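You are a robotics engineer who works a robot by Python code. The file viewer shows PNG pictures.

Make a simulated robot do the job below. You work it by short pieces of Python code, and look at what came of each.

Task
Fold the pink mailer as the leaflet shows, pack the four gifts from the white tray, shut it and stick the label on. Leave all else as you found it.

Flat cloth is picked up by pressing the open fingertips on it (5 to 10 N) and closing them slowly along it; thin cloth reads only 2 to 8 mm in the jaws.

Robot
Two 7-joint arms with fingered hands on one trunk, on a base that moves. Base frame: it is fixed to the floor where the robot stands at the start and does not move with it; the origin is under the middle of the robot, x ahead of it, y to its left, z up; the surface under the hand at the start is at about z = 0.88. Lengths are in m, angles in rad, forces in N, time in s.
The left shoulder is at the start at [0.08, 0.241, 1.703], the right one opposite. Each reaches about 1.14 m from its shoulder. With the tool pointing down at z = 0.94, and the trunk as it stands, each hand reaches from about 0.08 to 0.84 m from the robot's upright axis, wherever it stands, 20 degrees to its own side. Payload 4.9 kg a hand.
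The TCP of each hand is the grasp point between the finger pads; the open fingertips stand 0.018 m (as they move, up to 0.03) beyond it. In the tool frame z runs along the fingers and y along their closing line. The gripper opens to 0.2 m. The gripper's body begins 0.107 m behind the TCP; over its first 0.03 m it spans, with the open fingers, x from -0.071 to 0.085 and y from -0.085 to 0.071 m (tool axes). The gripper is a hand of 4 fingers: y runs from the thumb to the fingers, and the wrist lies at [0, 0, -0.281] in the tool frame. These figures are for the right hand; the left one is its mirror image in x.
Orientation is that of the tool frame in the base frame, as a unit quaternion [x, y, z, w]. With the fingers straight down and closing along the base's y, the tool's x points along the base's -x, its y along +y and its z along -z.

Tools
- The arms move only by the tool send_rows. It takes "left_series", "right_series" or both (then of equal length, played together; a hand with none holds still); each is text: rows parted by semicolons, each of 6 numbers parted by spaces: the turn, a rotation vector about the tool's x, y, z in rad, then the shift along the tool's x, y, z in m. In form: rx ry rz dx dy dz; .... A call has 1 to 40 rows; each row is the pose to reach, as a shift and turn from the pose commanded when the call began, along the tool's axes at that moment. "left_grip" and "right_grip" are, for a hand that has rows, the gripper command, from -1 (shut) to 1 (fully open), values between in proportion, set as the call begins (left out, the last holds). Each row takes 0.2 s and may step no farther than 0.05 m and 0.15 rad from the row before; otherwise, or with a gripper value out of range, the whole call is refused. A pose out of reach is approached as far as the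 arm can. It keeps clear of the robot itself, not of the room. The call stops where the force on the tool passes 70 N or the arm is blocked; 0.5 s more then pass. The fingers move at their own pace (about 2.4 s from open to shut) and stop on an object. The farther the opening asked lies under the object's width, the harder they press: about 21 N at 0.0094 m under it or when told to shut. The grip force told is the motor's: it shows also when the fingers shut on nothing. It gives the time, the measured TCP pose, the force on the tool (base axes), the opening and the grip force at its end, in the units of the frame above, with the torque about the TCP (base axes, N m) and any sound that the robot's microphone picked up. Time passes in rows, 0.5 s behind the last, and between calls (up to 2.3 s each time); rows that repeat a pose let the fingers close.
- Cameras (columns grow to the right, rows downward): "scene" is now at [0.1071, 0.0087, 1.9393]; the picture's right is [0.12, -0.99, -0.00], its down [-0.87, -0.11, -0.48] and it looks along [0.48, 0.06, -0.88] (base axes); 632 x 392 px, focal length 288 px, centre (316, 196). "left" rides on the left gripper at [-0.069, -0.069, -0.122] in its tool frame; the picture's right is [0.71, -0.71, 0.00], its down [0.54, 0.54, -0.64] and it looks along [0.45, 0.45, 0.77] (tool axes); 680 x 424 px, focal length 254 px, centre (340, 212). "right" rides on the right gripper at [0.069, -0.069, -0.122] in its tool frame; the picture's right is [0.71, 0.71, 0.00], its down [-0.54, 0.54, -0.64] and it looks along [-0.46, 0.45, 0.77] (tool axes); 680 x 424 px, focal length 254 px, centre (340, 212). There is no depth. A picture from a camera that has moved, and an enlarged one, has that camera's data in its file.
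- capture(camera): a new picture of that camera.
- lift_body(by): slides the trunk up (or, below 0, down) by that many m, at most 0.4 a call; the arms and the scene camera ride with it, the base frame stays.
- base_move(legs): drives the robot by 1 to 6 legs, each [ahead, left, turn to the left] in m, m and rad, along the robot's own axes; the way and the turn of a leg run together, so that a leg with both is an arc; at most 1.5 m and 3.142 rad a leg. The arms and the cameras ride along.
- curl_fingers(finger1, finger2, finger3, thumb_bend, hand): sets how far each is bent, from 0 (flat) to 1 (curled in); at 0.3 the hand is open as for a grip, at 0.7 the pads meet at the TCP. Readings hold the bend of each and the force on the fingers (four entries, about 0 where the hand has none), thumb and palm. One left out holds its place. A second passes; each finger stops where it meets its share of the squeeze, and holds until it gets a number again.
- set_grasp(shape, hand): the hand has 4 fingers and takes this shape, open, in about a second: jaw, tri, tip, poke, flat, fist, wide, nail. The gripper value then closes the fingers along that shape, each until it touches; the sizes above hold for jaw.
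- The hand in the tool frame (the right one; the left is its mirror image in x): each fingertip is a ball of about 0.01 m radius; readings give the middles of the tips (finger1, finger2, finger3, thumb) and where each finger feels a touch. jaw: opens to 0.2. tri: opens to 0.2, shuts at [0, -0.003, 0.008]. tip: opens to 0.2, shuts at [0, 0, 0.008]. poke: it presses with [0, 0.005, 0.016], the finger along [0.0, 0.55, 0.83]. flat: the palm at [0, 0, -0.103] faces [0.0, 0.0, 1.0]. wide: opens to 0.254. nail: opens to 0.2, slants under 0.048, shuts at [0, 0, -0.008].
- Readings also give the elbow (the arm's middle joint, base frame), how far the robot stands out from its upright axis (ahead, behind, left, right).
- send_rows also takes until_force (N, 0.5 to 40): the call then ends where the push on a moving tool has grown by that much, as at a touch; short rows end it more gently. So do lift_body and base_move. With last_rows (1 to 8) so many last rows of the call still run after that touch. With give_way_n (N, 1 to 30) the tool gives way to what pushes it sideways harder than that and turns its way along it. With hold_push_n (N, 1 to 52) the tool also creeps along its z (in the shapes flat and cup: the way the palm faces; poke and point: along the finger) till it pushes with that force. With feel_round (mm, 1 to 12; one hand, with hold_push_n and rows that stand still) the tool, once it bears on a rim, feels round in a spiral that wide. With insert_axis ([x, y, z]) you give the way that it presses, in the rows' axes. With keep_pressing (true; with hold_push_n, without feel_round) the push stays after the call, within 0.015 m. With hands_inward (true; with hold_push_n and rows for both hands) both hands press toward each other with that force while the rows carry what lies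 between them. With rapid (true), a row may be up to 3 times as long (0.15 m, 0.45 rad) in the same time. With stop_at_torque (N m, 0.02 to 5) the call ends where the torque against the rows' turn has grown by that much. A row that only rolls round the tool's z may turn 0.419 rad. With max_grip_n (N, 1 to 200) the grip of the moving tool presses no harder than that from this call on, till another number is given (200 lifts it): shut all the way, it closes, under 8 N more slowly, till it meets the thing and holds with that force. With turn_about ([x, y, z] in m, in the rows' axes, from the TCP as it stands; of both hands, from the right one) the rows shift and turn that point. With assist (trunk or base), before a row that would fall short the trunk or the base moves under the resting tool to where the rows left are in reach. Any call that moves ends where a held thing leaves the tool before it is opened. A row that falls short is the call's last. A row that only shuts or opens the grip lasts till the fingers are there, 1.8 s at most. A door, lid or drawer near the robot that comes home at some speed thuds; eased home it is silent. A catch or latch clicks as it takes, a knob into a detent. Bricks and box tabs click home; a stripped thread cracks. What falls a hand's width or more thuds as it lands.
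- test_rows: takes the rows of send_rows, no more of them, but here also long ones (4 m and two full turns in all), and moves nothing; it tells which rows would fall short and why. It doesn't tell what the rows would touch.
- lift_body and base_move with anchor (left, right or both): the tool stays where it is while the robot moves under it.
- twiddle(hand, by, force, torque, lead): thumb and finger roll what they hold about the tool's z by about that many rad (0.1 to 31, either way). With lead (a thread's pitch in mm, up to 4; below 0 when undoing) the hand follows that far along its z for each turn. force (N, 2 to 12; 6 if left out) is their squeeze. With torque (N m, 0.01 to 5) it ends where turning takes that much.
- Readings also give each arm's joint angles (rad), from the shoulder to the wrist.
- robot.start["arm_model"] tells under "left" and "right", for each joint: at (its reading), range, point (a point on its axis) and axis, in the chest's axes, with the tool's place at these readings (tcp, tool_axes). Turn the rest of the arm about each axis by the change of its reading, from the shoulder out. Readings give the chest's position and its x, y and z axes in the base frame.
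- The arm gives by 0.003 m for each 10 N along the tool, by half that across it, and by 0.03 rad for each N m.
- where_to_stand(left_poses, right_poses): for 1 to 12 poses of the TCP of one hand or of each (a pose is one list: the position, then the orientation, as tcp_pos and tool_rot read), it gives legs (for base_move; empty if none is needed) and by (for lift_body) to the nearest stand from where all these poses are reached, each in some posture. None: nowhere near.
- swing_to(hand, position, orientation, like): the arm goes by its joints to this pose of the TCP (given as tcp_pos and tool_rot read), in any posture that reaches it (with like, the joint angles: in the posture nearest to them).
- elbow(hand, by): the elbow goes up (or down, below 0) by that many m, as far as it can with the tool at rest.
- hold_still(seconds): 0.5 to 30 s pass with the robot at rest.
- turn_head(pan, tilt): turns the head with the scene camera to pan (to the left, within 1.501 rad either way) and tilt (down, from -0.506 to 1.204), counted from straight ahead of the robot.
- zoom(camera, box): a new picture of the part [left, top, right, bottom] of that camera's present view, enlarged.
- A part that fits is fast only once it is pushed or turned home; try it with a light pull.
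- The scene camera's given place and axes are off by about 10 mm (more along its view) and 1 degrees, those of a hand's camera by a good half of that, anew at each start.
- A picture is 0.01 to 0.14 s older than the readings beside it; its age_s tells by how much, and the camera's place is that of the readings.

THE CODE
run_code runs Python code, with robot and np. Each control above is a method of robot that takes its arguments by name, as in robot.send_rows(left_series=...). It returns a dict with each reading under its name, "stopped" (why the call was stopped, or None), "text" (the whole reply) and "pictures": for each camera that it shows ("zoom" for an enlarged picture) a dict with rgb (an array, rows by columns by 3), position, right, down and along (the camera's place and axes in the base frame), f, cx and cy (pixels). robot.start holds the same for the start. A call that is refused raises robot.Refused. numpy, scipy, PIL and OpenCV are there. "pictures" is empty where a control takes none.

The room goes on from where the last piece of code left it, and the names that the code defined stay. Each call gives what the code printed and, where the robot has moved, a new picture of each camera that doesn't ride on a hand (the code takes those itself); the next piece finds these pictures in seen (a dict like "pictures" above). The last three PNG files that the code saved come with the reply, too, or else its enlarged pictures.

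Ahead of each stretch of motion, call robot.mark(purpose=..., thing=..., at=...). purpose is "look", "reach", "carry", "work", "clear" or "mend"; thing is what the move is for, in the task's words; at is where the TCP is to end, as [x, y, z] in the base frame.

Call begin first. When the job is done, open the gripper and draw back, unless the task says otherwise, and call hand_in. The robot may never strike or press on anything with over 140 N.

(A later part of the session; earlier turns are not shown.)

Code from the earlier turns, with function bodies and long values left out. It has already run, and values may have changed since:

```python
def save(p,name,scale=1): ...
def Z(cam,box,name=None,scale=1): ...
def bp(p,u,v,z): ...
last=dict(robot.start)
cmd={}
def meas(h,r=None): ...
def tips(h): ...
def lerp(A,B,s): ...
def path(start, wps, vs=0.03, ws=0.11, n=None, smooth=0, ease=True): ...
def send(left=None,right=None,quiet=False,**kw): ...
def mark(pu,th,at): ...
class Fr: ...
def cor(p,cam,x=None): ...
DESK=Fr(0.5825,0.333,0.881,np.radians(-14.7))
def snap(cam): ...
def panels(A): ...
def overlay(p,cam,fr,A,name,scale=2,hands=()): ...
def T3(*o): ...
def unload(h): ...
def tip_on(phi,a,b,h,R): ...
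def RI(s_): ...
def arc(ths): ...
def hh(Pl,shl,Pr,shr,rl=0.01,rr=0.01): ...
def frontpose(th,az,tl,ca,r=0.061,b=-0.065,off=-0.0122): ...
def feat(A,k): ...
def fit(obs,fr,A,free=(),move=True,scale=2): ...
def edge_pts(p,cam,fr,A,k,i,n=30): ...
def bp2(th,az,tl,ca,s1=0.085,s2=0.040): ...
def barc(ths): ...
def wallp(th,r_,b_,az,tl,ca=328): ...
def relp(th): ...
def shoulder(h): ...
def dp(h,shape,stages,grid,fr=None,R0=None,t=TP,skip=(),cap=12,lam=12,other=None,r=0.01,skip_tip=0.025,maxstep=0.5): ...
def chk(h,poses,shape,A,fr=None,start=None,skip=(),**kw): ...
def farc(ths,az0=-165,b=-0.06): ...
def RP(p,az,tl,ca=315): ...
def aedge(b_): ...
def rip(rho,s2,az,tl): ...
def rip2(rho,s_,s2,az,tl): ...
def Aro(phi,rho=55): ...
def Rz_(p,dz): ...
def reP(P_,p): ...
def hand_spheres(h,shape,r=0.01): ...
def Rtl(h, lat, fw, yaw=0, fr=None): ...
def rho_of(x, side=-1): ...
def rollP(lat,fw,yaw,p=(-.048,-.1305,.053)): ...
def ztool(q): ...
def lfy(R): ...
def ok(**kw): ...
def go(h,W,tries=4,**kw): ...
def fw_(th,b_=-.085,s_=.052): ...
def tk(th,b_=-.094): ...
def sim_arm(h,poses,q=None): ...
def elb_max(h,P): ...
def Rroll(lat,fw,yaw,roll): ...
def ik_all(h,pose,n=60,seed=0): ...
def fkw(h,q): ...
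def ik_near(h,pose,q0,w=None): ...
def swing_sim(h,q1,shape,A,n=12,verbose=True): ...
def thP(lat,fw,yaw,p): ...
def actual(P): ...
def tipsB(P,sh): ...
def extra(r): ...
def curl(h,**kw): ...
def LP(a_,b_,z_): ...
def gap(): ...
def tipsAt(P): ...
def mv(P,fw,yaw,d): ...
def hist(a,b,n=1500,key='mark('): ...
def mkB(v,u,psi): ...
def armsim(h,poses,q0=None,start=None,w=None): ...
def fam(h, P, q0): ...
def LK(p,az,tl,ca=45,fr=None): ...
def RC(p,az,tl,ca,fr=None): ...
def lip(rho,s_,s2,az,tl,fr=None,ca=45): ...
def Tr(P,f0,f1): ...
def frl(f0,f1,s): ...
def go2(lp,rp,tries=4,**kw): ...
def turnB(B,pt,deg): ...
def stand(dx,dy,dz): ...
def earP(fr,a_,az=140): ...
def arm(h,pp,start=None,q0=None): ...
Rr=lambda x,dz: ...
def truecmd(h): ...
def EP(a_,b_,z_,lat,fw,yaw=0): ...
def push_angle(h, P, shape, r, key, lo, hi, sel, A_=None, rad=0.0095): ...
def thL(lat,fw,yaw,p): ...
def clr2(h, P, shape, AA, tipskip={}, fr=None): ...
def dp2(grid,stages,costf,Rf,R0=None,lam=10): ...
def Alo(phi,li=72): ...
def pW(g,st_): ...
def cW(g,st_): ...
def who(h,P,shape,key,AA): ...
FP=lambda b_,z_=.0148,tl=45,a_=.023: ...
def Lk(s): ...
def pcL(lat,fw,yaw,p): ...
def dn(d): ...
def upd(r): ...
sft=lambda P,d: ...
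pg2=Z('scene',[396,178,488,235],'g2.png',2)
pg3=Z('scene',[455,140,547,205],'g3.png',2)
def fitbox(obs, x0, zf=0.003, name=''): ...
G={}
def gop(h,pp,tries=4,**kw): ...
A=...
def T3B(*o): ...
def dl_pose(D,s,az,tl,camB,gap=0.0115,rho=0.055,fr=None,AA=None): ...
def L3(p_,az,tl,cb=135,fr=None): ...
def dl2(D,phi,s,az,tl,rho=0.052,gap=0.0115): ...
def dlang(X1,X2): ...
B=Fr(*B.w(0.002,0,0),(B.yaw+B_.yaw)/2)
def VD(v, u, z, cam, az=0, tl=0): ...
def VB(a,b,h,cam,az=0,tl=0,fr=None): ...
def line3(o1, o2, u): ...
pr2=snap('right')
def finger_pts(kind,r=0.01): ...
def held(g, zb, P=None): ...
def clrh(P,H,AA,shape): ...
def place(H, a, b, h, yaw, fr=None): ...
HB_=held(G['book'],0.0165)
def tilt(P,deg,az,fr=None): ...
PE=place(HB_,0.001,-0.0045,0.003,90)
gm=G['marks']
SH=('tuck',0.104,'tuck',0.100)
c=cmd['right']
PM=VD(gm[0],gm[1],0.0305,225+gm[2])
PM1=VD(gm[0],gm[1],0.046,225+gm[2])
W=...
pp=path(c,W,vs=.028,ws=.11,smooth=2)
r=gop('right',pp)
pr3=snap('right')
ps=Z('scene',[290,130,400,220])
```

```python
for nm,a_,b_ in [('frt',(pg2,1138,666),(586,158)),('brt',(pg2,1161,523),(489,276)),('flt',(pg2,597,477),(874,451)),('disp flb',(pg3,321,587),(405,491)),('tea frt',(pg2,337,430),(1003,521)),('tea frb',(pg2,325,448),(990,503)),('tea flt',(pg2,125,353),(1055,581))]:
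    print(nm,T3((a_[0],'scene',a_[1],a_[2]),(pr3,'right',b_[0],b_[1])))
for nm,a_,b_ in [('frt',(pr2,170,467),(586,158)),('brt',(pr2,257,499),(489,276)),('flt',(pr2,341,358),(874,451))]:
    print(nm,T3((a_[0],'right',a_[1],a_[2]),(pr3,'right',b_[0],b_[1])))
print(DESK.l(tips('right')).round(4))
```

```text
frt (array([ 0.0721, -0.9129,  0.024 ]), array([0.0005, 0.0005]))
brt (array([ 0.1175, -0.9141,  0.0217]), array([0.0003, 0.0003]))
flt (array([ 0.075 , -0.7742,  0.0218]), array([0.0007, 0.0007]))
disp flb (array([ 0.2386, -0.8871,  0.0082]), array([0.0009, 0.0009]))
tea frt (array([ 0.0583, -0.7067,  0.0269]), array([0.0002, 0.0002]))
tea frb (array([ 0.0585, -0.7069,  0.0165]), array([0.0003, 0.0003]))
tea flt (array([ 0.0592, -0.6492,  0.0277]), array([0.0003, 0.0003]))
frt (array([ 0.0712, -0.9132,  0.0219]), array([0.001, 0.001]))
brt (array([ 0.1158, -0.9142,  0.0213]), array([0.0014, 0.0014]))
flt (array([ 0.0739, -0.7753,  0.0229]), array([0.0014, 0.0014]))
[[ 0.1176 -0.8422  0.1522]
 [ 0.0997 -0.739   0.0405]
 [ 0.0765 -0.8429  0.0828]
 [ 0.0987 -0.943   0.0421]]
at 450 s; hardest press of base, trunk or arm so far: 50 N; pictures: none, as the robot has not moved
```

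```python
G['marks'][:3]=[0.095,0.844,-0.7];gm=G['marks']
PM=VD(gm[0],gm[1]+0.001,0.029,225+gm[2])
r=send(right=[lerp(cmd['right'],PM,s) for s in(.3,.6,.85,1)],until_force=3);print(DESK.l(tips('right')).round(4))
r=curl('right',finger2=0.52,thumb_bend=0.52);print(last['right_fingertips'],DESK.l(tips('right')).round(4))
pr3=snap('right');save(pr3,'r.png',2)
```

```text
t 450.9 stopped: None
  | right joints allow a turn about the tool's z of: [4.712, -1.222]
  | hardest press of base, trunk or arm so far: 50 N
  | stops so far: 3
  right tcp [0.4604, -0.5084, 0.9122] F [-0.2, 0.0, -0.4] M [-0.04, -0.01, -0.05] w 0.1363 ff [0.0, 0.0, 0.1, 0.0, 0.0, 0.1] q [0.257, 0.04, 0.187, 1.721, -0.014, -1.761, -1.74] elb [0.0853, -0.3317, 1.1549] dcmd [0.4 0.  2.2]
[[ 0.115  -0.8437  0.1338]
 [ 0.0972 -0.7402  0.0224]
 [ 0.0736 -0.8441  0.0646]
 [ 0.095  -0.9442  0.0237]]
452.1 None [1.0, 0.39, 0.9, 0.36] [0.0, 7.7, 0.0, 0.0, 7.9, 0.0] [0.4, 0.4, -0.3] [[-0.0988, -0.3553, 0.0168], [-0.1341, -0.5059, 0.0161]] []
[[-0.019, 0.0009, -0.1027], [-0.0001, 0.0868, 0.0124], [0.022, 0.0003, -0.0333], [-0.0003, -0.0679, 0.0138]] [[ 0.1149 -0.8437  0.1337]
 [ 0.0966 -0.758   0.0183]
 [ 0.0735 -0.844   0.0645]
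 [ 0.0945 -0.9127  0.0176]]
at 452 s; hardest press of base, trunk or arm so far: 50 N; pictures: scene, r.png
```

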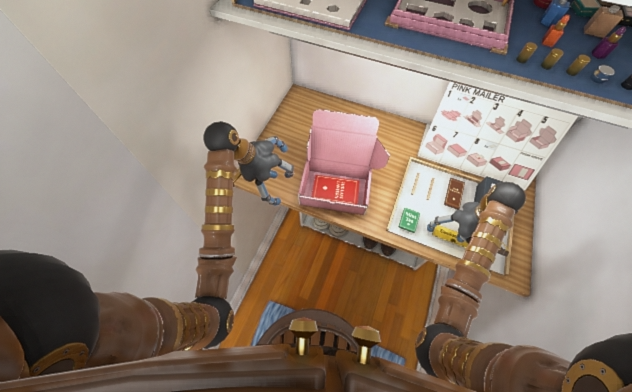

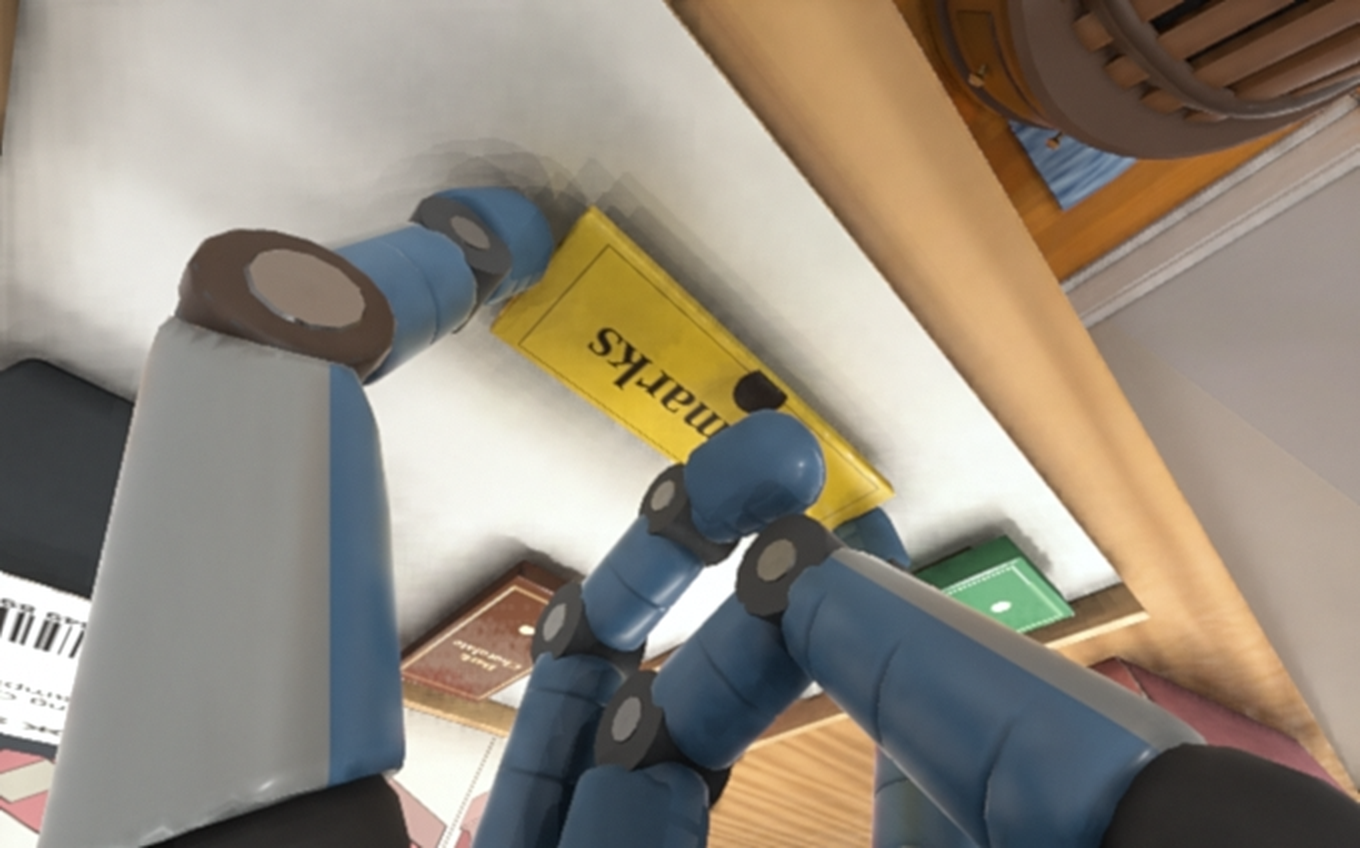

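```python
gm=G['marks'].copy();gm[1]=0.8353;HM=held(gm,0.016);SH=('tuck',0.087,'tuck',0.068);c=cmd['right']
pa,pb=-0.027,0.006
W=[(c[0]+[0,0,.035],c[1]),tilt(place(HM,-0.10,-0.35,0.095,-9),6,180),tilt(place(HM,-0.08,-0.19,0.118,-4),8,180),tilt(place(HM,-0.055,-0.05,0.118,0),8,180),tilt(place(HM,pa-.003,pb,0.095,0),4,180),place(HM,pa,pb,0.06,0),place(HM,pa,pb,0.034,0)]
pp=path(c,W,vs=.027,ws=.11,smooth=2)
print([{k:v for k,v in clrh(P,HM,A,SH).items() if v<14} for P in pp]);arm('right',pp)
PE=place(HM,pa,pb,0.021,0)
mark('carry','bookmarks box',PE[0])
r=send(right=pp)
if r['stopped'] is None:
    r=send(right=[lerp(pp[-1],PE,s) for s in(.3,.55,.8,1)],until_force=2.5);print(B.l(tips('right')).round(4))
pr3=snap('right');save(pr3,'r.png',2)
```

```text
[{'tray': -5}, {'tray': 11}, {}, {}, {}, {}, {}, {}, {}, {}, {}, {}, {}, {}, {}, {}, {}, {}, {}, {}, {}, {'LI': 12}, {'LI': 12}]
right err 0.0000 j6 -1.87 -1.73 j7 -1.73 -1.07 j5 -0.03 0.06 j4min 1.42 elb x> 0.11 |y|> 0.19 u [0.67 0.77] wrist x> 0.5 wrist u [0.4  0.83]
t 457.7 stopped: None
  | right joints allow a turn about the tool's z of: [4.189, -2.094]
  | hardest press of base, trunk or arm so far: 50 N
  | stops so far: 3
  right tcp [0.5703, -0.0752, 0.9313] F [-0.6, -0.7, -0.4] M [0.0, -0.02, 0.0] w 0.1195 ff [0.1, 9.0, 0.0, 0.0, 9.0, 0.0] q [-0.279, 0.307, -0.173, 1.424, 0.047, -1.735, -1.075] elb [0.1946, -0.2488, 1.1896] dcmd [ 0.9  0.8 -0.3]
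t 459.2 stopped: stopped in row 4 (right hand): the force on the tool changed by as much as was asked; the commanded pose now lies on the row's line, as far along as the tool got
  | right joints allow a turn about the tool's z of: [4.189, -2.094]
  | hardest press of base, trunk or arm so far: 50 N
  | stops so far: 3
  | stopped in row 4 (right hand): the force on the tool changed by as much as was asked; the commanded pose now lies on the row's line, as far along as the tool got
  right tcp [0.5704, -0.0755, 0.9208] F [-1.6, 0.2, 0.0] M [0.0, 0.05, 0.02] w 0.1191 ff [0.1, 9.1, 0.0, 0.0, 9.5, 0.0] q [-0.278, 0.307, -0.175, 1.401, 0.045, -1.712, -1.077] elb [0.1946, -0.2488, 1.1896] dcmd [0. 0. 0.]
[[-0.0058 -0.001   0.1408]
 [-0.0267  0.0872  0.0252]
 [-0.0473 -0.0023  0.0718]
 [-0.0259 -0.0666  0.0252]]
at 459 s; hardest press of base, trunk or arm so far: 50 N; pictures: scene, r.png
```

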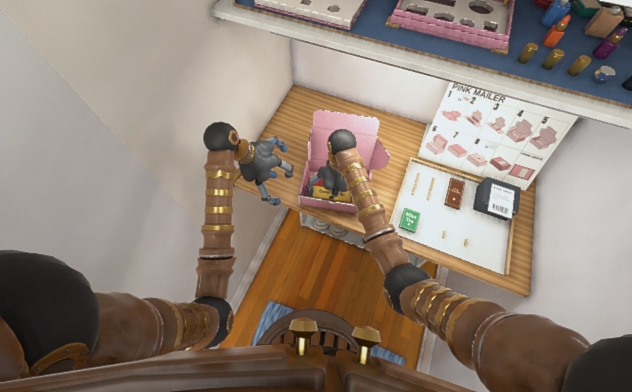

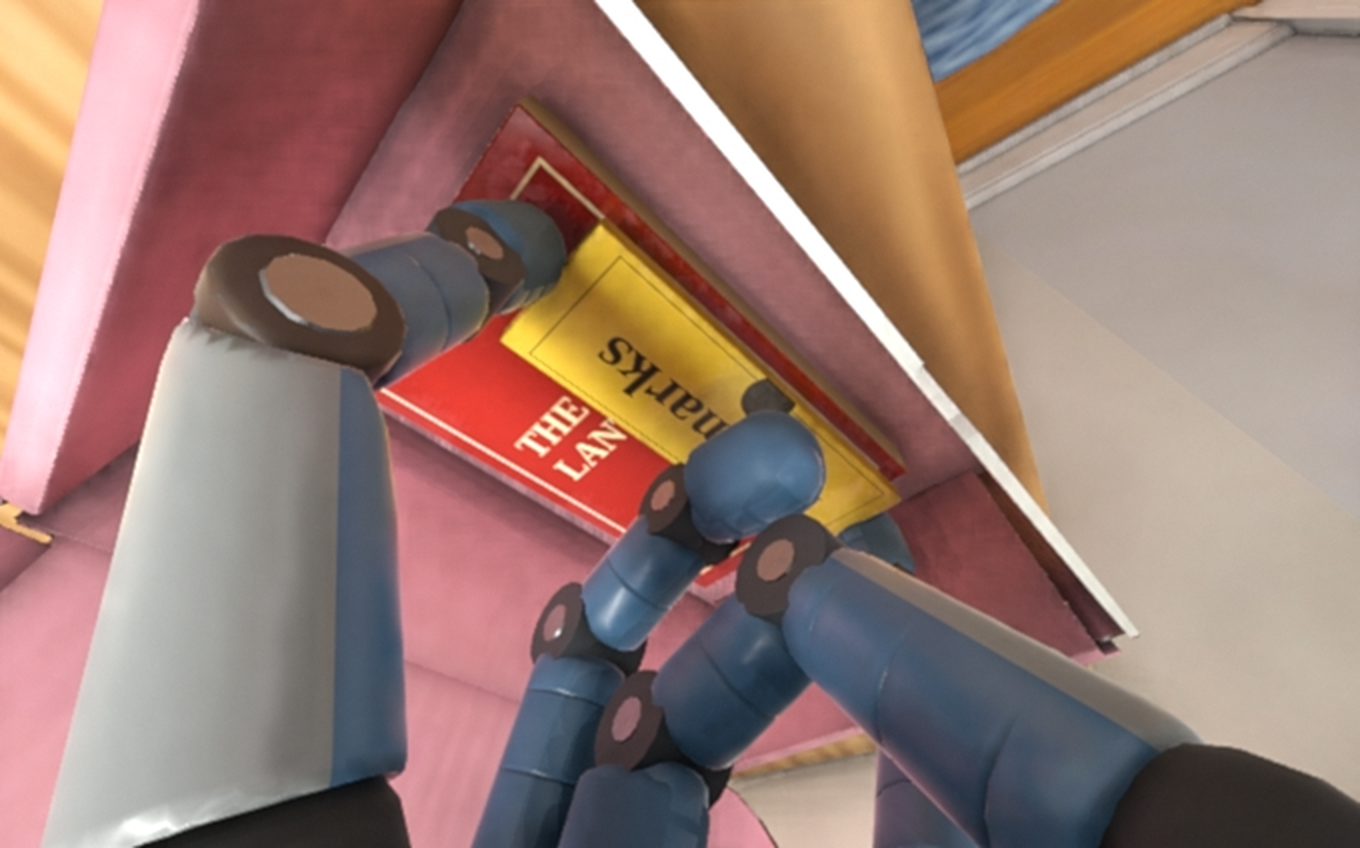

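```python
mark('clear','bookmarks box',meas('right')[0]+[0,0,.1])
r=curl('right',finger2=0.375,thumb_bend=0.43);print(last['right_fingertips'])
cmd['right']=truecmd('right');c=cmd['right'];gc=G['choc'];SH=('tuck',0.091,'tuck',0.078)
vc=0.2545;PC=VD(vc,gc[1]-0.0005,0.0315,135+gc[2]);PC1=VD(vc,gc[1]-0.0005,0.05,135+gc[2])
W=[(c[0]+[0,0,.05],c[1]),tilt((c[0]+[0,0,.088]-0.006*B.R[:,0],c[1]),5,180),VB(-0.062,-0.08,0.132,218,180,8),VB(-0.06,-0.21,0.13,192,180,8),VD(0.16,0.73,0.115,168,180,6),VD(0.24,0.80,0.085,141,180,2),PC1]
pp=path(c,W,vs=.028,ws=.12,smooth=2)
def boxd(P,shape,g,z0,h='right'):
    S=hand_spheres(h,shape);f=Fr(*DESK.w(g[0],-g[1],z0+g[5]/2),DESK.yaw+np.radians(g[2]));Y=np.abs(f.l(P[0]+S[:,:3]@P[1].T))-g[3:6]/2
    return round(1000*(np.linalg.norm(np.maximum(Y,0),axis=1)+np.minimum(Y.max(1),0)-S[:,3]).min())
GD=np.array([0.272,0.945,-0.6,0.145,0.12,0.076])
print([{k:v for k,v in clr2('right',P,SH,A).items() if v<14 and k in('LI','RI','F','B','lid','DL','DR','rwall','shelf')} for P in pp],[boxd(P,SH,GD,0.008) for P in pp[-8:]+[PC]]);arm('right',pp+[PC]);print(len(pp),ok(right=pp+[PC]))
mark('reach','chocolate bar',PC[0])
r=gop('right',pp);print(last['right_fingertips'],DESK.l(tips('right')).round(4))
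pr3=snap('right');save(pr3,'r.png',2);ps=Z('scene',[290,130,400,220]);overlay(ps,'scene',B,A,'o.png')
```

```text
460.1 None [1.0, 0.37, 0.9, 0.38] [0.1, 0.0, 0.0, 0.0, 0.1, 0.0] [-0.4, 0.4, -0.1] [[-0.0252, 0.0896, 0.0291], [-0.0253, -0.0769, 0.0307]] []
[[-0.019, 0.0009, -0.1027], [-0.0004, 0.0926, 0.0083], [0.022, 0.0003, -0.0333], [-0.0004, -0.0739, 0.0083]]
[{'LI': 9, 'RI': 11}, {'LI': 11}, {}, {}, {}, {}, {}, {}, {}, {}, {}, {}, {}, {}, {}, {}, {}, {}, {}, {}, {}, {}, {}] [156, 139, 117, 97, 78, 59, 42, 29, 24]
right err 0.0000 j6 -1.86 -1.63 j7 -1.08 -0.15 j5 -0.11 0.04 j4min 1.24 elb x> 0.14 |y|> 0.19 u [0.66 0.75] wrist x> 0.53 wrist u [0.4  0.81]
23 every row is in reach
t 465.7 stopped: None
  | right joints allow a turn about the tool's z of: [3.665, -2.967]
  | hardest press of base, trunk or arm so far: 50 N
  | stops so far: 3
  left tcp [0.5493, 0.115, 1.0419] F [-0.5, 0.5, -0.1] M [-0.03, -0.01, -0.03] w 0.0751 ff [0.0, 0.1, 0.0, 0.0, 0.0, 0.0] q [-0.34, 0.024, 0.443, 1.984, 0.398, -1.74, -1.585] elb [0.0825, 0.1756, 1.1593] dcmd [ 0.4 -1.8  1.3]
  right tcp [0.6215, -0.5155, 0.9315] F [0.6, -0.3, -0.6] M [-0.02, -0.01, 0.01] w 0.1213 ff [0.0, 0.0, 0.0, 0.0, 0.0, 0.0] q [0.161, 0.4, 0.264, 1.3, -0.103, -1.682, -0.143] elb [0.2378, -0.3509, 1.2079] dcmd [-1.7 -0.6  0.5]
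[[-0.0211, 0.0011, -0.1027], [-0.0004, 0.0926, 0.0083], [0.022, 0.0003, -0.0333], [-0.0004, -0.0739, 0.0083]] [[ 0.2539 -0.8319  0.1532]
 [ 0.3456 -0.8123  0.0422]
 [ 0.2536 -0.7888  0.0838]
 [ 0.1791 -0.8104  0.0422]]
at 466 s; hardest press of base, trunk or arm so far: 50 N; pictures: scene, r.png, o.png
```

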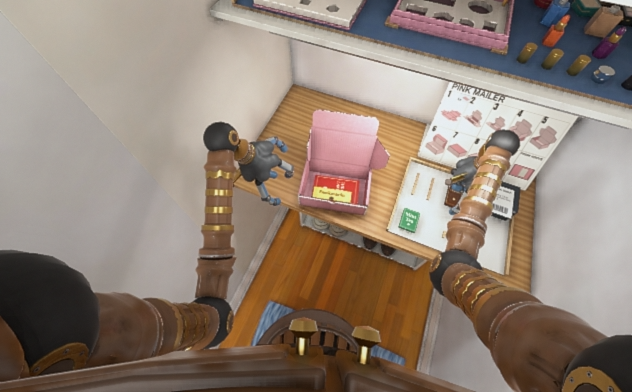

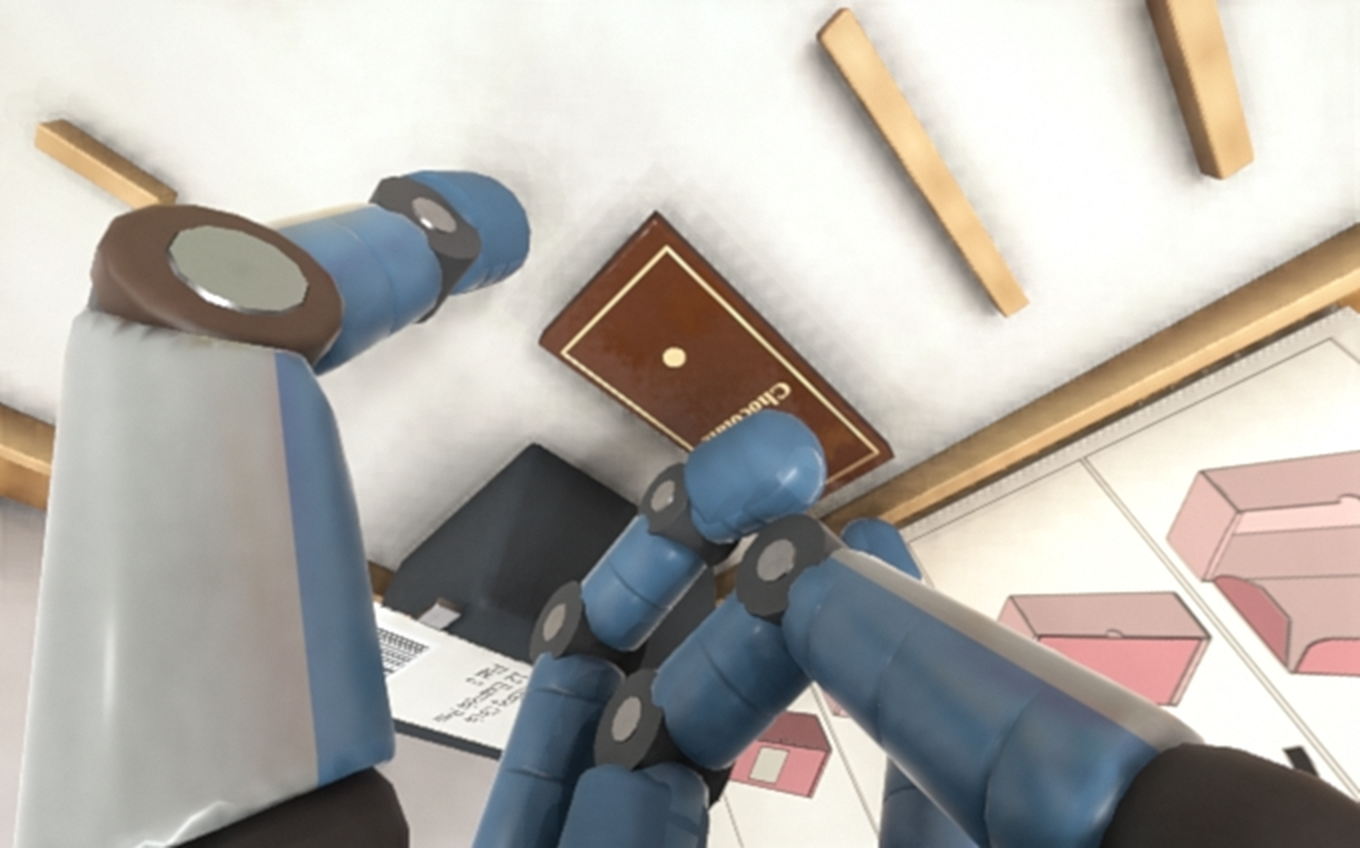

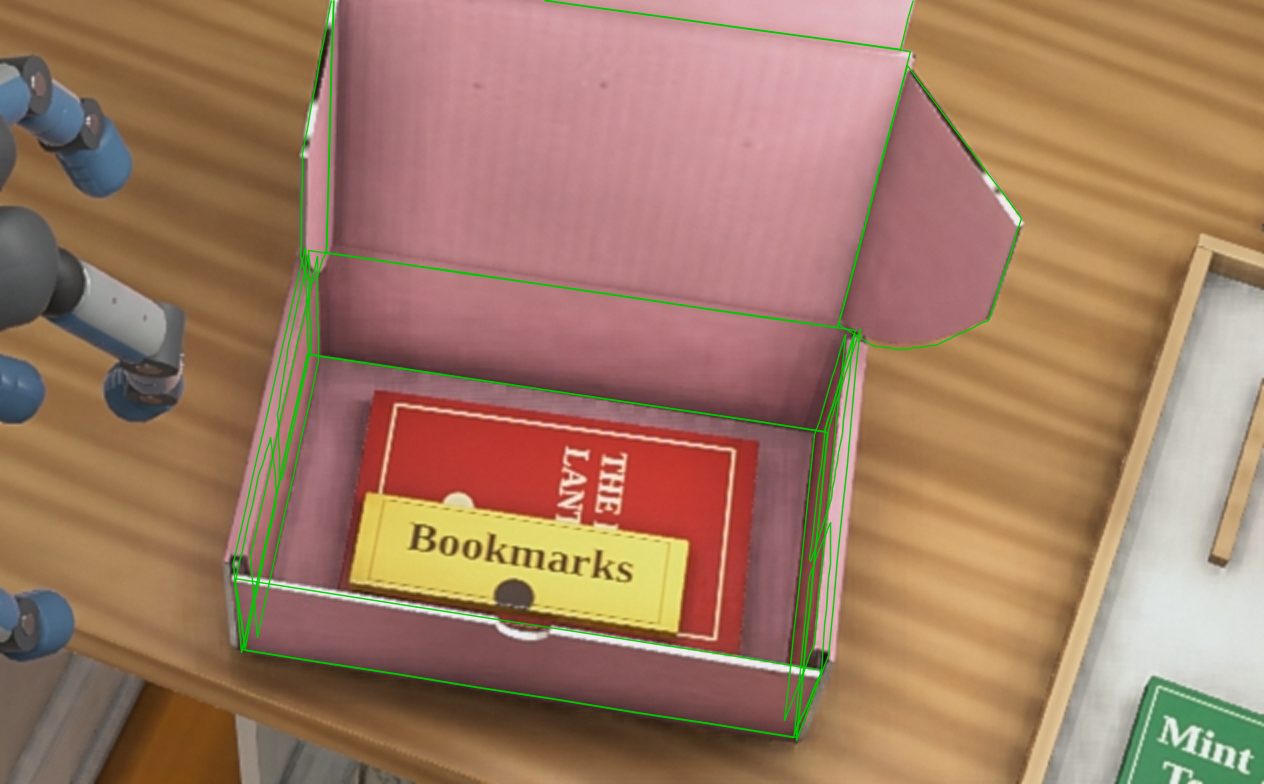

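```python
q=cor(pr3,'right')
for nm,uv,z in [('flt',(657,216),.0248),('frt',(539,343),.0248),('blt',(893,456),.0248),('rim floor',(900,480),.008),('rim floor',(1200,305),.008)]:print(nm,DESK.l(bp(q,uv[0]/2,uv[1]/2,0.881+z)).round(4))
PC=VD(0.2535,gc[1]-0.001,0.0315,135+gc[2])
r=send(right=[lerp(cmd['right'],PC,s) for s in(.25,.5,.75,.92,1)],until_force=3);print(DESK.l(tips('right')).round(4))
if r['stopped'] is None:
    r=curl('right',finger2=0.47,thumb_bend=0.62);print(last['right_fingertips'],DESK.l(tips('right')).round(4))
pr3=snap('right');save(pr3,'r.png',2)
```

```text
flt [ 0.208  -0.7818  0.0248]
frt [ 0.2076 -0.8367  0.0248]
blt [ 0.3316 -0.7848  0.0248]
rim floor [ 0.3648 -0.7951  0.008 ]
rim floor [ 0.3615 -0.6808  0.008 ]
t 467.1 stopped: None
  | right joints allow a turn about the tool's z of: [3.665, -2.967]
  | hardest press of base, trunk or arm so far: 50 N
  | stops so far: 3
  right tcp [0.6216, -0.5133, 0.9114] F [0.6, 0.6, 0.1] M [0.0, -0.02, 0.0] w 0.1213 ff [0.0, 0.0, 0.1, 0.0, 0.0, 0.1] q [0.162, 0.398, 0.264, 1.258, -0.101, -1.639, -0.14] elb [0.2353, -0.3497, 1.2094] dcmd [-0.7  0.8 -1.1]
[[ 0.2536 -0.8296  0.1331]
 [ 0.3452 -0.8102  0.022 ]
 [ 0.2532 -0.7866  0.0637]
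 [ 0.1787 -0.8082  0.0222]]
468.3 None [1.0, 0.4, 0.9, 0.38] [0.1, 9.1, 0.0, 0.1, 10.7, 0.0] [-0.8, 1.3, 1.7] [[0.123, -0.4583, 0.0195], [-0.0113, -0.4264, 0.0189]] []
[[-0.0211, 0.0011, -0.1027], [0.0005, 0.0823, 0.0103], [0.022, 0.0003, -0.0333], [0.0006, -0.0557, 0.0111]] [[ 0.2539 -0.831   0.1341]
 [ 0.3353 -0.8107  0.021 ]
 [ 0.2537 -0.788   0.0647]
 [ 0.1973 -0.8086  0.0204]]
at 468 s; hardest press of base, trunk or arm so far: 50 N; pictures: scene, r.png
```

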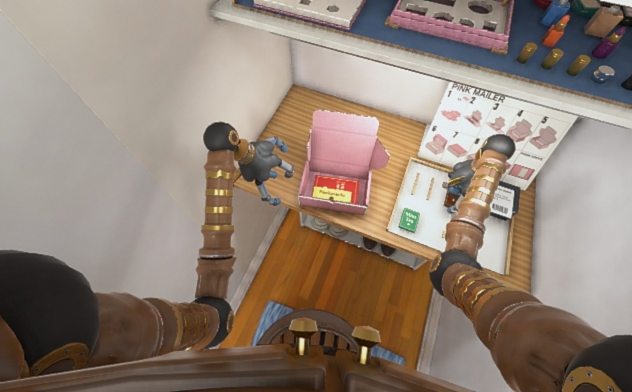

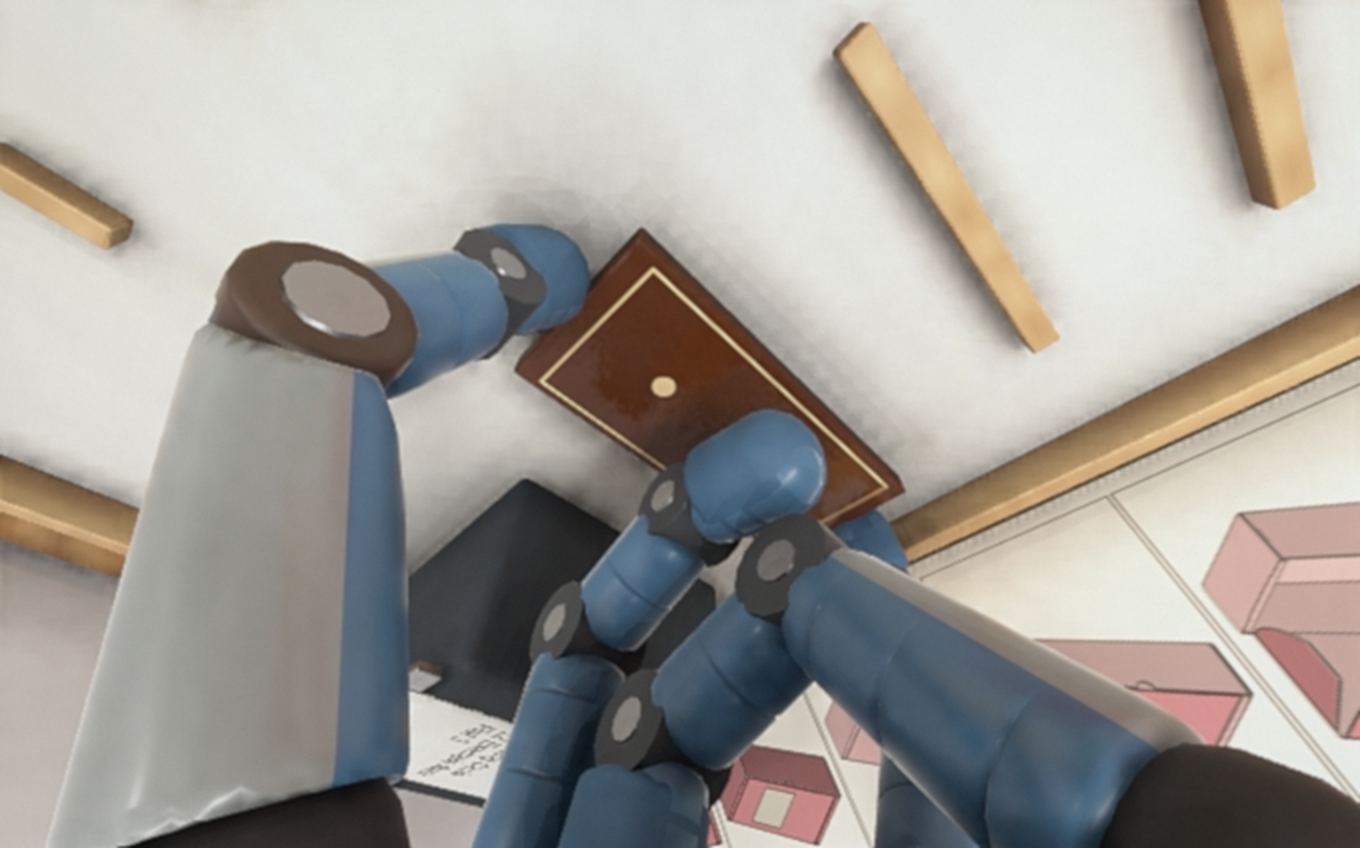

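```python
gc=G['choc'].copy();gc[0]=0.2663;gc[1]=0.8095;HC=held(gc,0.0168);SH=('tuck',0.083,'tuck',0.062);c=cmd['right']
q=cor(ps,'scene')
for nm,uv,z in [('marks bl',(366,493),.022),('marks br',(688,541),.022),('book bl',(375,391),.016),('book br',(759,440),.016)]:print(nm,B.l(bp(q,uv[0]/2,uv[1]/2,B.o[2]+z)).round(4))
pa,pb=0.027,0.004
def pl_(h_,t=5,da=0):return tilt(place(HC,pa+da,pb,h_,90),t,180)
W=[(c[0]+[0,0,.035],c[1]),tilt(place(HC,0.02,-0.39,0.09,8),4,180),tilt(place(HC,-0.05,-0.26,0.112,45),8,180),tilt(place(HC,-0.07,-0.135,0.118,76),9,180),tilt(place(HC,-0.04,-0.03,0.116,88),8,180),pl_(0.09,6,-.012),pl_(0.06),pl_(0.036)]
pp=path(c,W,vs=.028,ws=.12,smooth=2);PE=pl_(0.022)
print([{k:v for k,v in clrh(P,HC,A,SH).items() if v<14} for P in pp+[PE]],[boxd(P,SH,GD,0.008) for P in pp[:8]]);arm('right',pp)
mark('carry','chocolate bar',PE[0])
r=send(right=pp)
if r['stopped'] is None:
    r=send(right=[lerp(pp[-1],PE,s) for s in(.3,.55,.8,1)],until_force=2.5);print(B.l(tips('right')).round(4))
pr3=snap('right');save(pr3,'r.png',2)
```

```text
marks bl [-0.0042  0.0777  0.022 ]
marks br [-0.0035 -0.0623  0.022 ]
book bl [0.0516 0.0833 0.016 ]
book br [ 0.0561 -0.0878  0.016 ]
[{'tray': -2}, {}, {}, {}, {}, {}, {}, {}, {}, {}, {}, {}, {}, {}, {}, {}, {}, {}, {}, {}, {}, {}, {}, {'lid': 10, 'RI': 13}, {'B': 10, 'lid': 7, 'RI': 9}] [30, 43, 60, 78, 96, 112, 130, 148]
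right err 0.0000 j6 -1.85 -1.62 j7 -1.1 -0.2 j5 -0.09 0.02 j4min 1.34 elb x> 0.13 |y|> 0.18 u [0.66 0.75] wrist x> 0.52 wrist u [0.4 0.8]
t 473.7 stopped: None
  | right joints allow a turn about the tool's z of: [4.363, -2.094]
  | hardest press of base, trunk or arm so far: 50 N
  | stops so far: 3
  right tcp [0.6221, -0.0847, 0.9344] F [0.0, 0.5, -1.4] M [-0.02, -0.03, 0.0] w 0.1137 ff [0.0, 9.5, 0.0, 0.0, 9.5, 0.0] q [-0.234, 0.354, -0.199, 1.365, 0.028, -1.632, -1.094] elb [0.2162, -0.2547, 1.1981] dcmd [-1.3 -0.8  1.3]
t 475.3 stopped: stopped in row 4 (right hand): the force on the tool changed by as much as was asked; the commanded pose now lies on the row's line, as far along as the tool got
  | right joints allow a turn about the tool's z of: [4.363, -2.094]
  | hardest press of base, trunk or arm so far: 50 N
  | stops so far: 3
  | stopped in row 4 (right hand): the force on the tool changed by as much as was asked; the commanded pose now lies on the row's line, as far along as the tool got
  right tcp [0.6232, -0.0832, 0.9208] F [0.3, 0.9, 0.9] M [-0.07, 0.0, 0.0] w 0.1136 ff [0.0, 9.8, 0.1, 0.1, 10.4, 0.1] q [-0.236, 0.36, -0.201, 1.325, 0.028, -1.599, -1.093] elb [0.2183, -0.2551, 1.2] dcmd [0. 0. 0.]
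[[ 0.0394 -0.0072  0.1425]
 [ 0.0296  0.0752  0.0281]
 [ 0.0026 -0.0079  0.0695]
 [ 0.0285 -0.0639  0.0272]]
at 475 s; hardest press of base, trunk or arm so far: 50 N; pictures: scene, r.png
```

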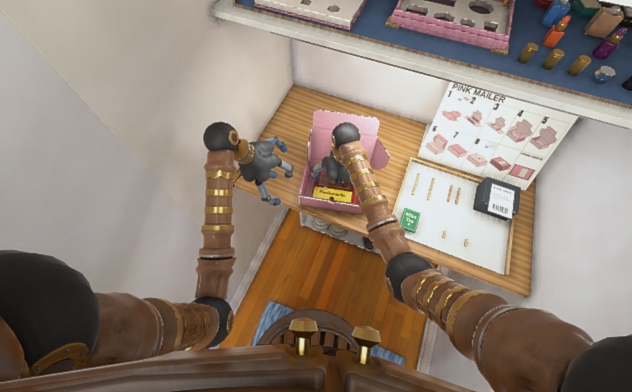

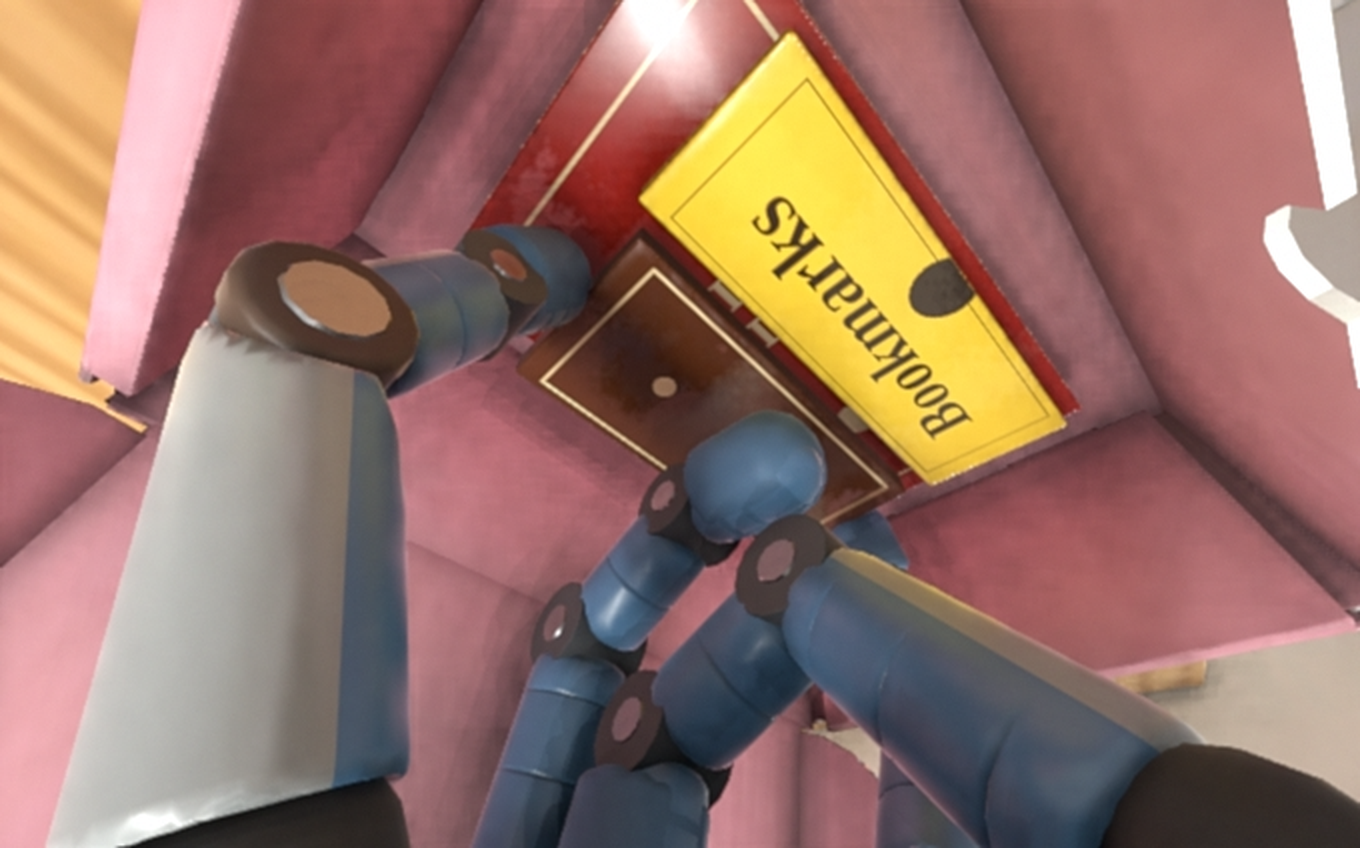

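```python
mark('clear','chocolate bar',meas('right')[0]+[0,0,.1])
r=curl('right',finger2=0.385,thumb_bend=0.465);print(last['right_fingertips'])
cmd['right']=truecmd('right');c=cmd['right'];gt=G['tea'];SH=('tuck',0.089,'tuck',0.07)
PT=VD(0.097,0.6785,0.0325,225+gt[2]);PT1=VD(0.097,0.6785,0.072,225+gt[2])
W=[(c[0]+[0,0,.045]-0.004*B.R[:,0],c[1]),tilt((c[0]+[0,0,.085]-0.03*B.R[:,0],c[1]),2,180),VB(-0.05,-0.07,0.13,222,180,8),VB(-0.065,-0.19,0.128,217,180,8),VD(0.092,0.668,0.10,225,180,3),PT1]
pp=path(c,W,vs=.028,ws=.12,smooth=2)
print([{k:v for k,v in clr2('right',P,SH,A).items() if v<14 and k in('LI','RI','F','B','lid','DL','DR','rwall','shelf','tray')} for P in pp]);arm('right',pp+[PT]);print(len(pp))
mark('reach','tea box',PT[0])
r=gop('right',pp)
r=curl('right',finger2=0.575,thumb_bend=0.565);print(last['right_fingertips'],DESK.l(tips('right')).round(4))
pr3=snap('right');save(pr3,'r.png',2);ps=Z('scene',[290,130,400,220]);overlay(ps,'scene',B,A,'o.png')
```

```text
476.8 None [1.0, 0.38, 0.9, 0.4] [0.0, 0.1, 0.0, 0.1, 0.0, 0.1] [0.1, 0.0, 0.8] [[0.0286, 0.0795, 0.0296], [0.0271, -0.0739, 0.0296]] []
[[-0.0196, 0.0019, -0.1021], [0.0004, 0.0898, 0.0088], [0.022, 0.0003, -0.0333], [0.0005, -0.0636, 0.0091]]
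[{'lid': 12, 'RI': 9}, {}, {}, {}, {}, {}, {}, {}, {}, {}, {}, {}, {}, {}, {}, {}]
right err 0.0000 j6 -1.86 -1.68 j7 -1.39 -1.09 j5 -0.03 0.02 j4min 1.43 elb x> 0.13 |y|> 0.19 u [0.66 0.75] wrist x> 0.53 wrist u [0.4  0.68]
16
t 480.6 stopped: None
  | right joints allow a turn about the tool's z of: [4.363, -1.571]
  | hardest press of base, trunk or arm so far: 50 N
  | stops so far: 3
  left tcp [0.5495, 0.1157, 1.0416] F [0.6, 0.5, -0.2] M [-0.03, 0.04, -0.01] w 0.0751 ff [0.1, 0.0, 0.0, 0.0, 0.0, 0.0] q [-0.34, 0.026, 0.443, 1.983, 0.396, -1.74, -1.585] elb [0.0798, 0.1731, 1.1586] dcmd [ 0.6 -1.1  1. ]
  right tcp [0.5039, -0.3487, 0.9539] F [0.2, -0.4, 0.4] M [-0.02, -0.01, 0.01] w 0.1156 ff [0.1, 0.0, 0.0, 0.1, 0.0, 0.1] q [0.073, 0.052, 0.017, 1.805, 0.002, -1.857, -1.396] elb [0.0937, -0.3121, 1.158] dcmd [-0.3 -0.8  0.9]
481.9 None [1.0, 0.53, 0.9, 0.56] [0.0, 0.0, 0.1, 0.1, 0.0, 0.1] [0.7, 0.6, -0.2] [[-0.0698, -0.2279, 0.0628], [-0.0903, -0.3187, 0.0658]] []
[[-0.0196, 0.0019, -0.1021], [0.0003, 0.0511, 0.0088], [0.022, 0.0003, -0.0333], [0.0003, -0.042, 0.0056]] [[ 0.1173 -0.6768  0.1751]
 [ 0.0974 -0.6274  0.0643]
 [ 0.0755 -0.6781  0.1063]
 [ 0.097  -0.7205  0.0673]]
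at 482 s; hardest press of base, trunk or arm so far: 50 N; pictures: scene, r.png, o.png
```

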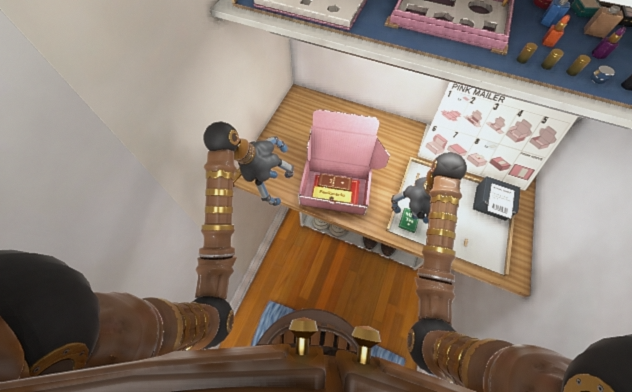

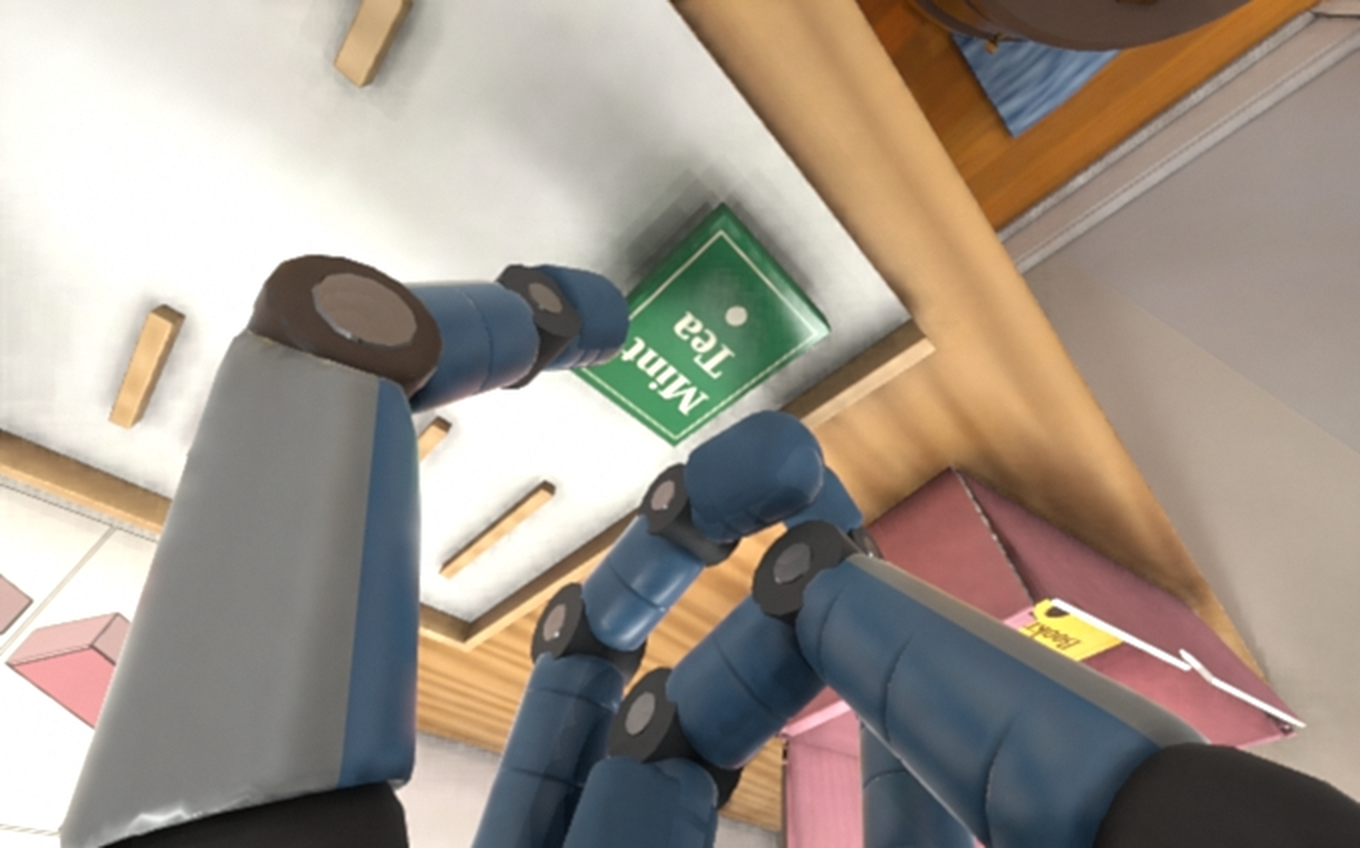

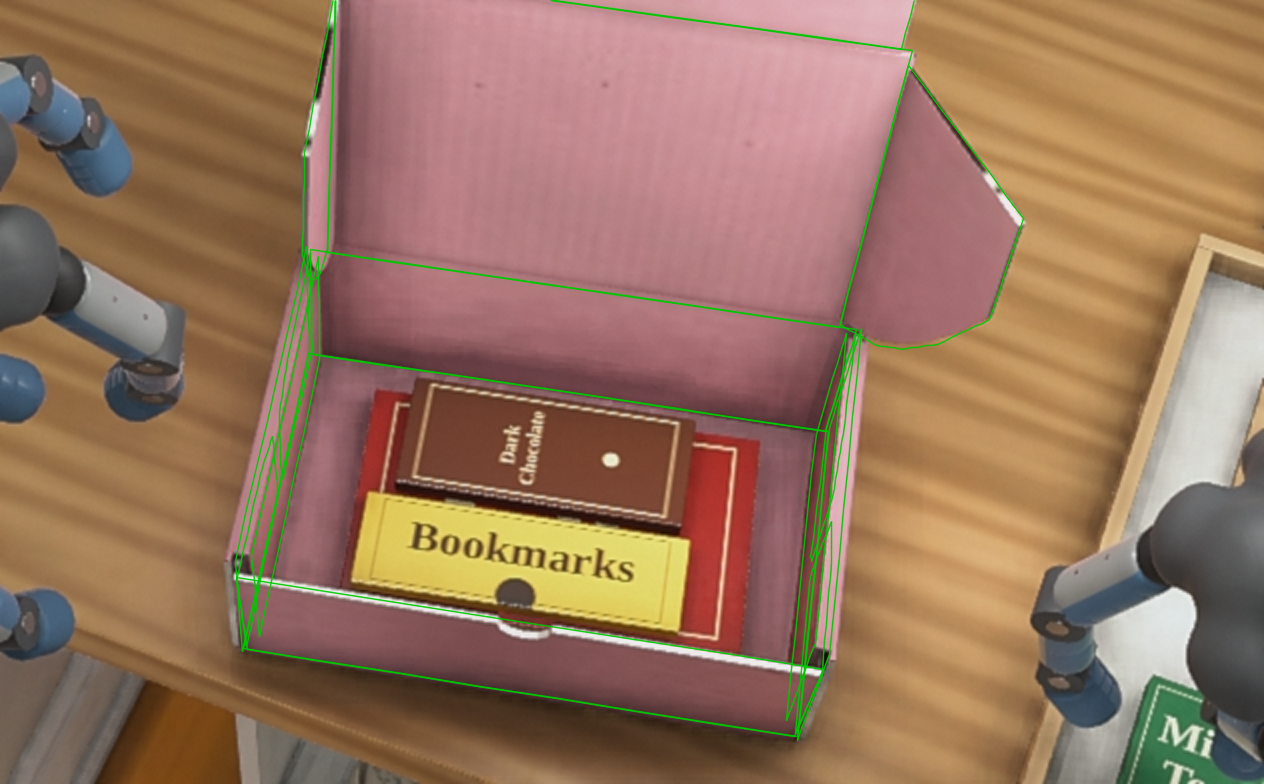

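```python
PT=VD(0.097,0.6785,0.0315,225+gt[2]);P1=lerp(cmd['right'],PT,0.55)
r=send(right=[lerp(cmd['right'],P1,s) for s in(.2,.55,.85,1)],quiet=True);print(last['right_fingertips'],DESK.l(tips('right')).round(4))
t_=DESK.l(tips('right'))
if 0.632<-t_[1,1]<0.6405 and -t_[3,1]>0.717:
    r=send(right=[lerp(P1,PT,s) for s in(.3,.6,.85,1)],until_force=3);print(DESK.l(tips('right')).round(4))
    if r['stopped'] is None:
        r=curl('right',finger2=0.68,thumb_bend=0.68);print(last['right_fingertips'],DESK.l(tips('right')).round(4))
pr3=snap('right');save(pr3,'r.png',2)
```

```text
[[-0.0196, 0.0019, -0.1021], [0.0, 0.0419, 0.0085], [0.022, 0.0003, -0.0333], [0.0003, -0.042, 0.0056]] [[ 0.1185 -0.6778  0.1512]
 [ 0.0986 -0.6375  0.0408]
 [ 0.0766 -0.6791  0.0826]
 [ 0.0979 -0.7215  0.0435]]
t 485.1 stopped: None
  | right joints allow a turn about the tool's z of: [4.363, -1.571]
  | hardest press of base, trunk or arm so far: 50 N
  | stops so far: 3
  right tcp [0.5061, -0.3465, 0.9115] F [-0.8, -1.3, 0.6] M [0.09, -0.06, -0.03] w 0.1034 ff [0.1, 2.2, 0.1, 0.0, 0.0, 0.0] q [0.072, 0.044, 0.016, 1.712, 0.003, -1.754, -1.391] elb [0.0934, -0.3126, 1.1585] dcmd [ 1.9  1.4 -1. ]
[[ 0.1184 -0.6752  0.1326]
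 [ 0.0988 -0.6347  0.0222]
 [ 0.0766 -0.6763  0.0639]
 [ 0.098  -0.7186  0.0247]]
486.4 None [1.0, 0.57, 0.9, 0.7] [0.0, 5.7, 0.0, 0.1, 9.3, 0.0] [-0.8, -3.0, 5.6] [[-0.071, -0.236, 0.0205], [-0.0871, -0.3062, 0.0176]] []
[[-0.0196, 0.0019, -0.1021], [-0.0001, 0.0412, 0.0107], [0.022, 0.0003, -0.0333], [0.0001, -0.0308, 0.0136]] [[ 0.1174 -0.675   0.1348]
 [ 0.098  -0.6356  0.022 ]
 [ 0.0757 -0.6763  0.066 ]
 [ 0.0973 -0.7076  0.0191]]
at 486 s; hardest press of base, trunk or arm so far: 50 N; pictures: scene, r.png
```

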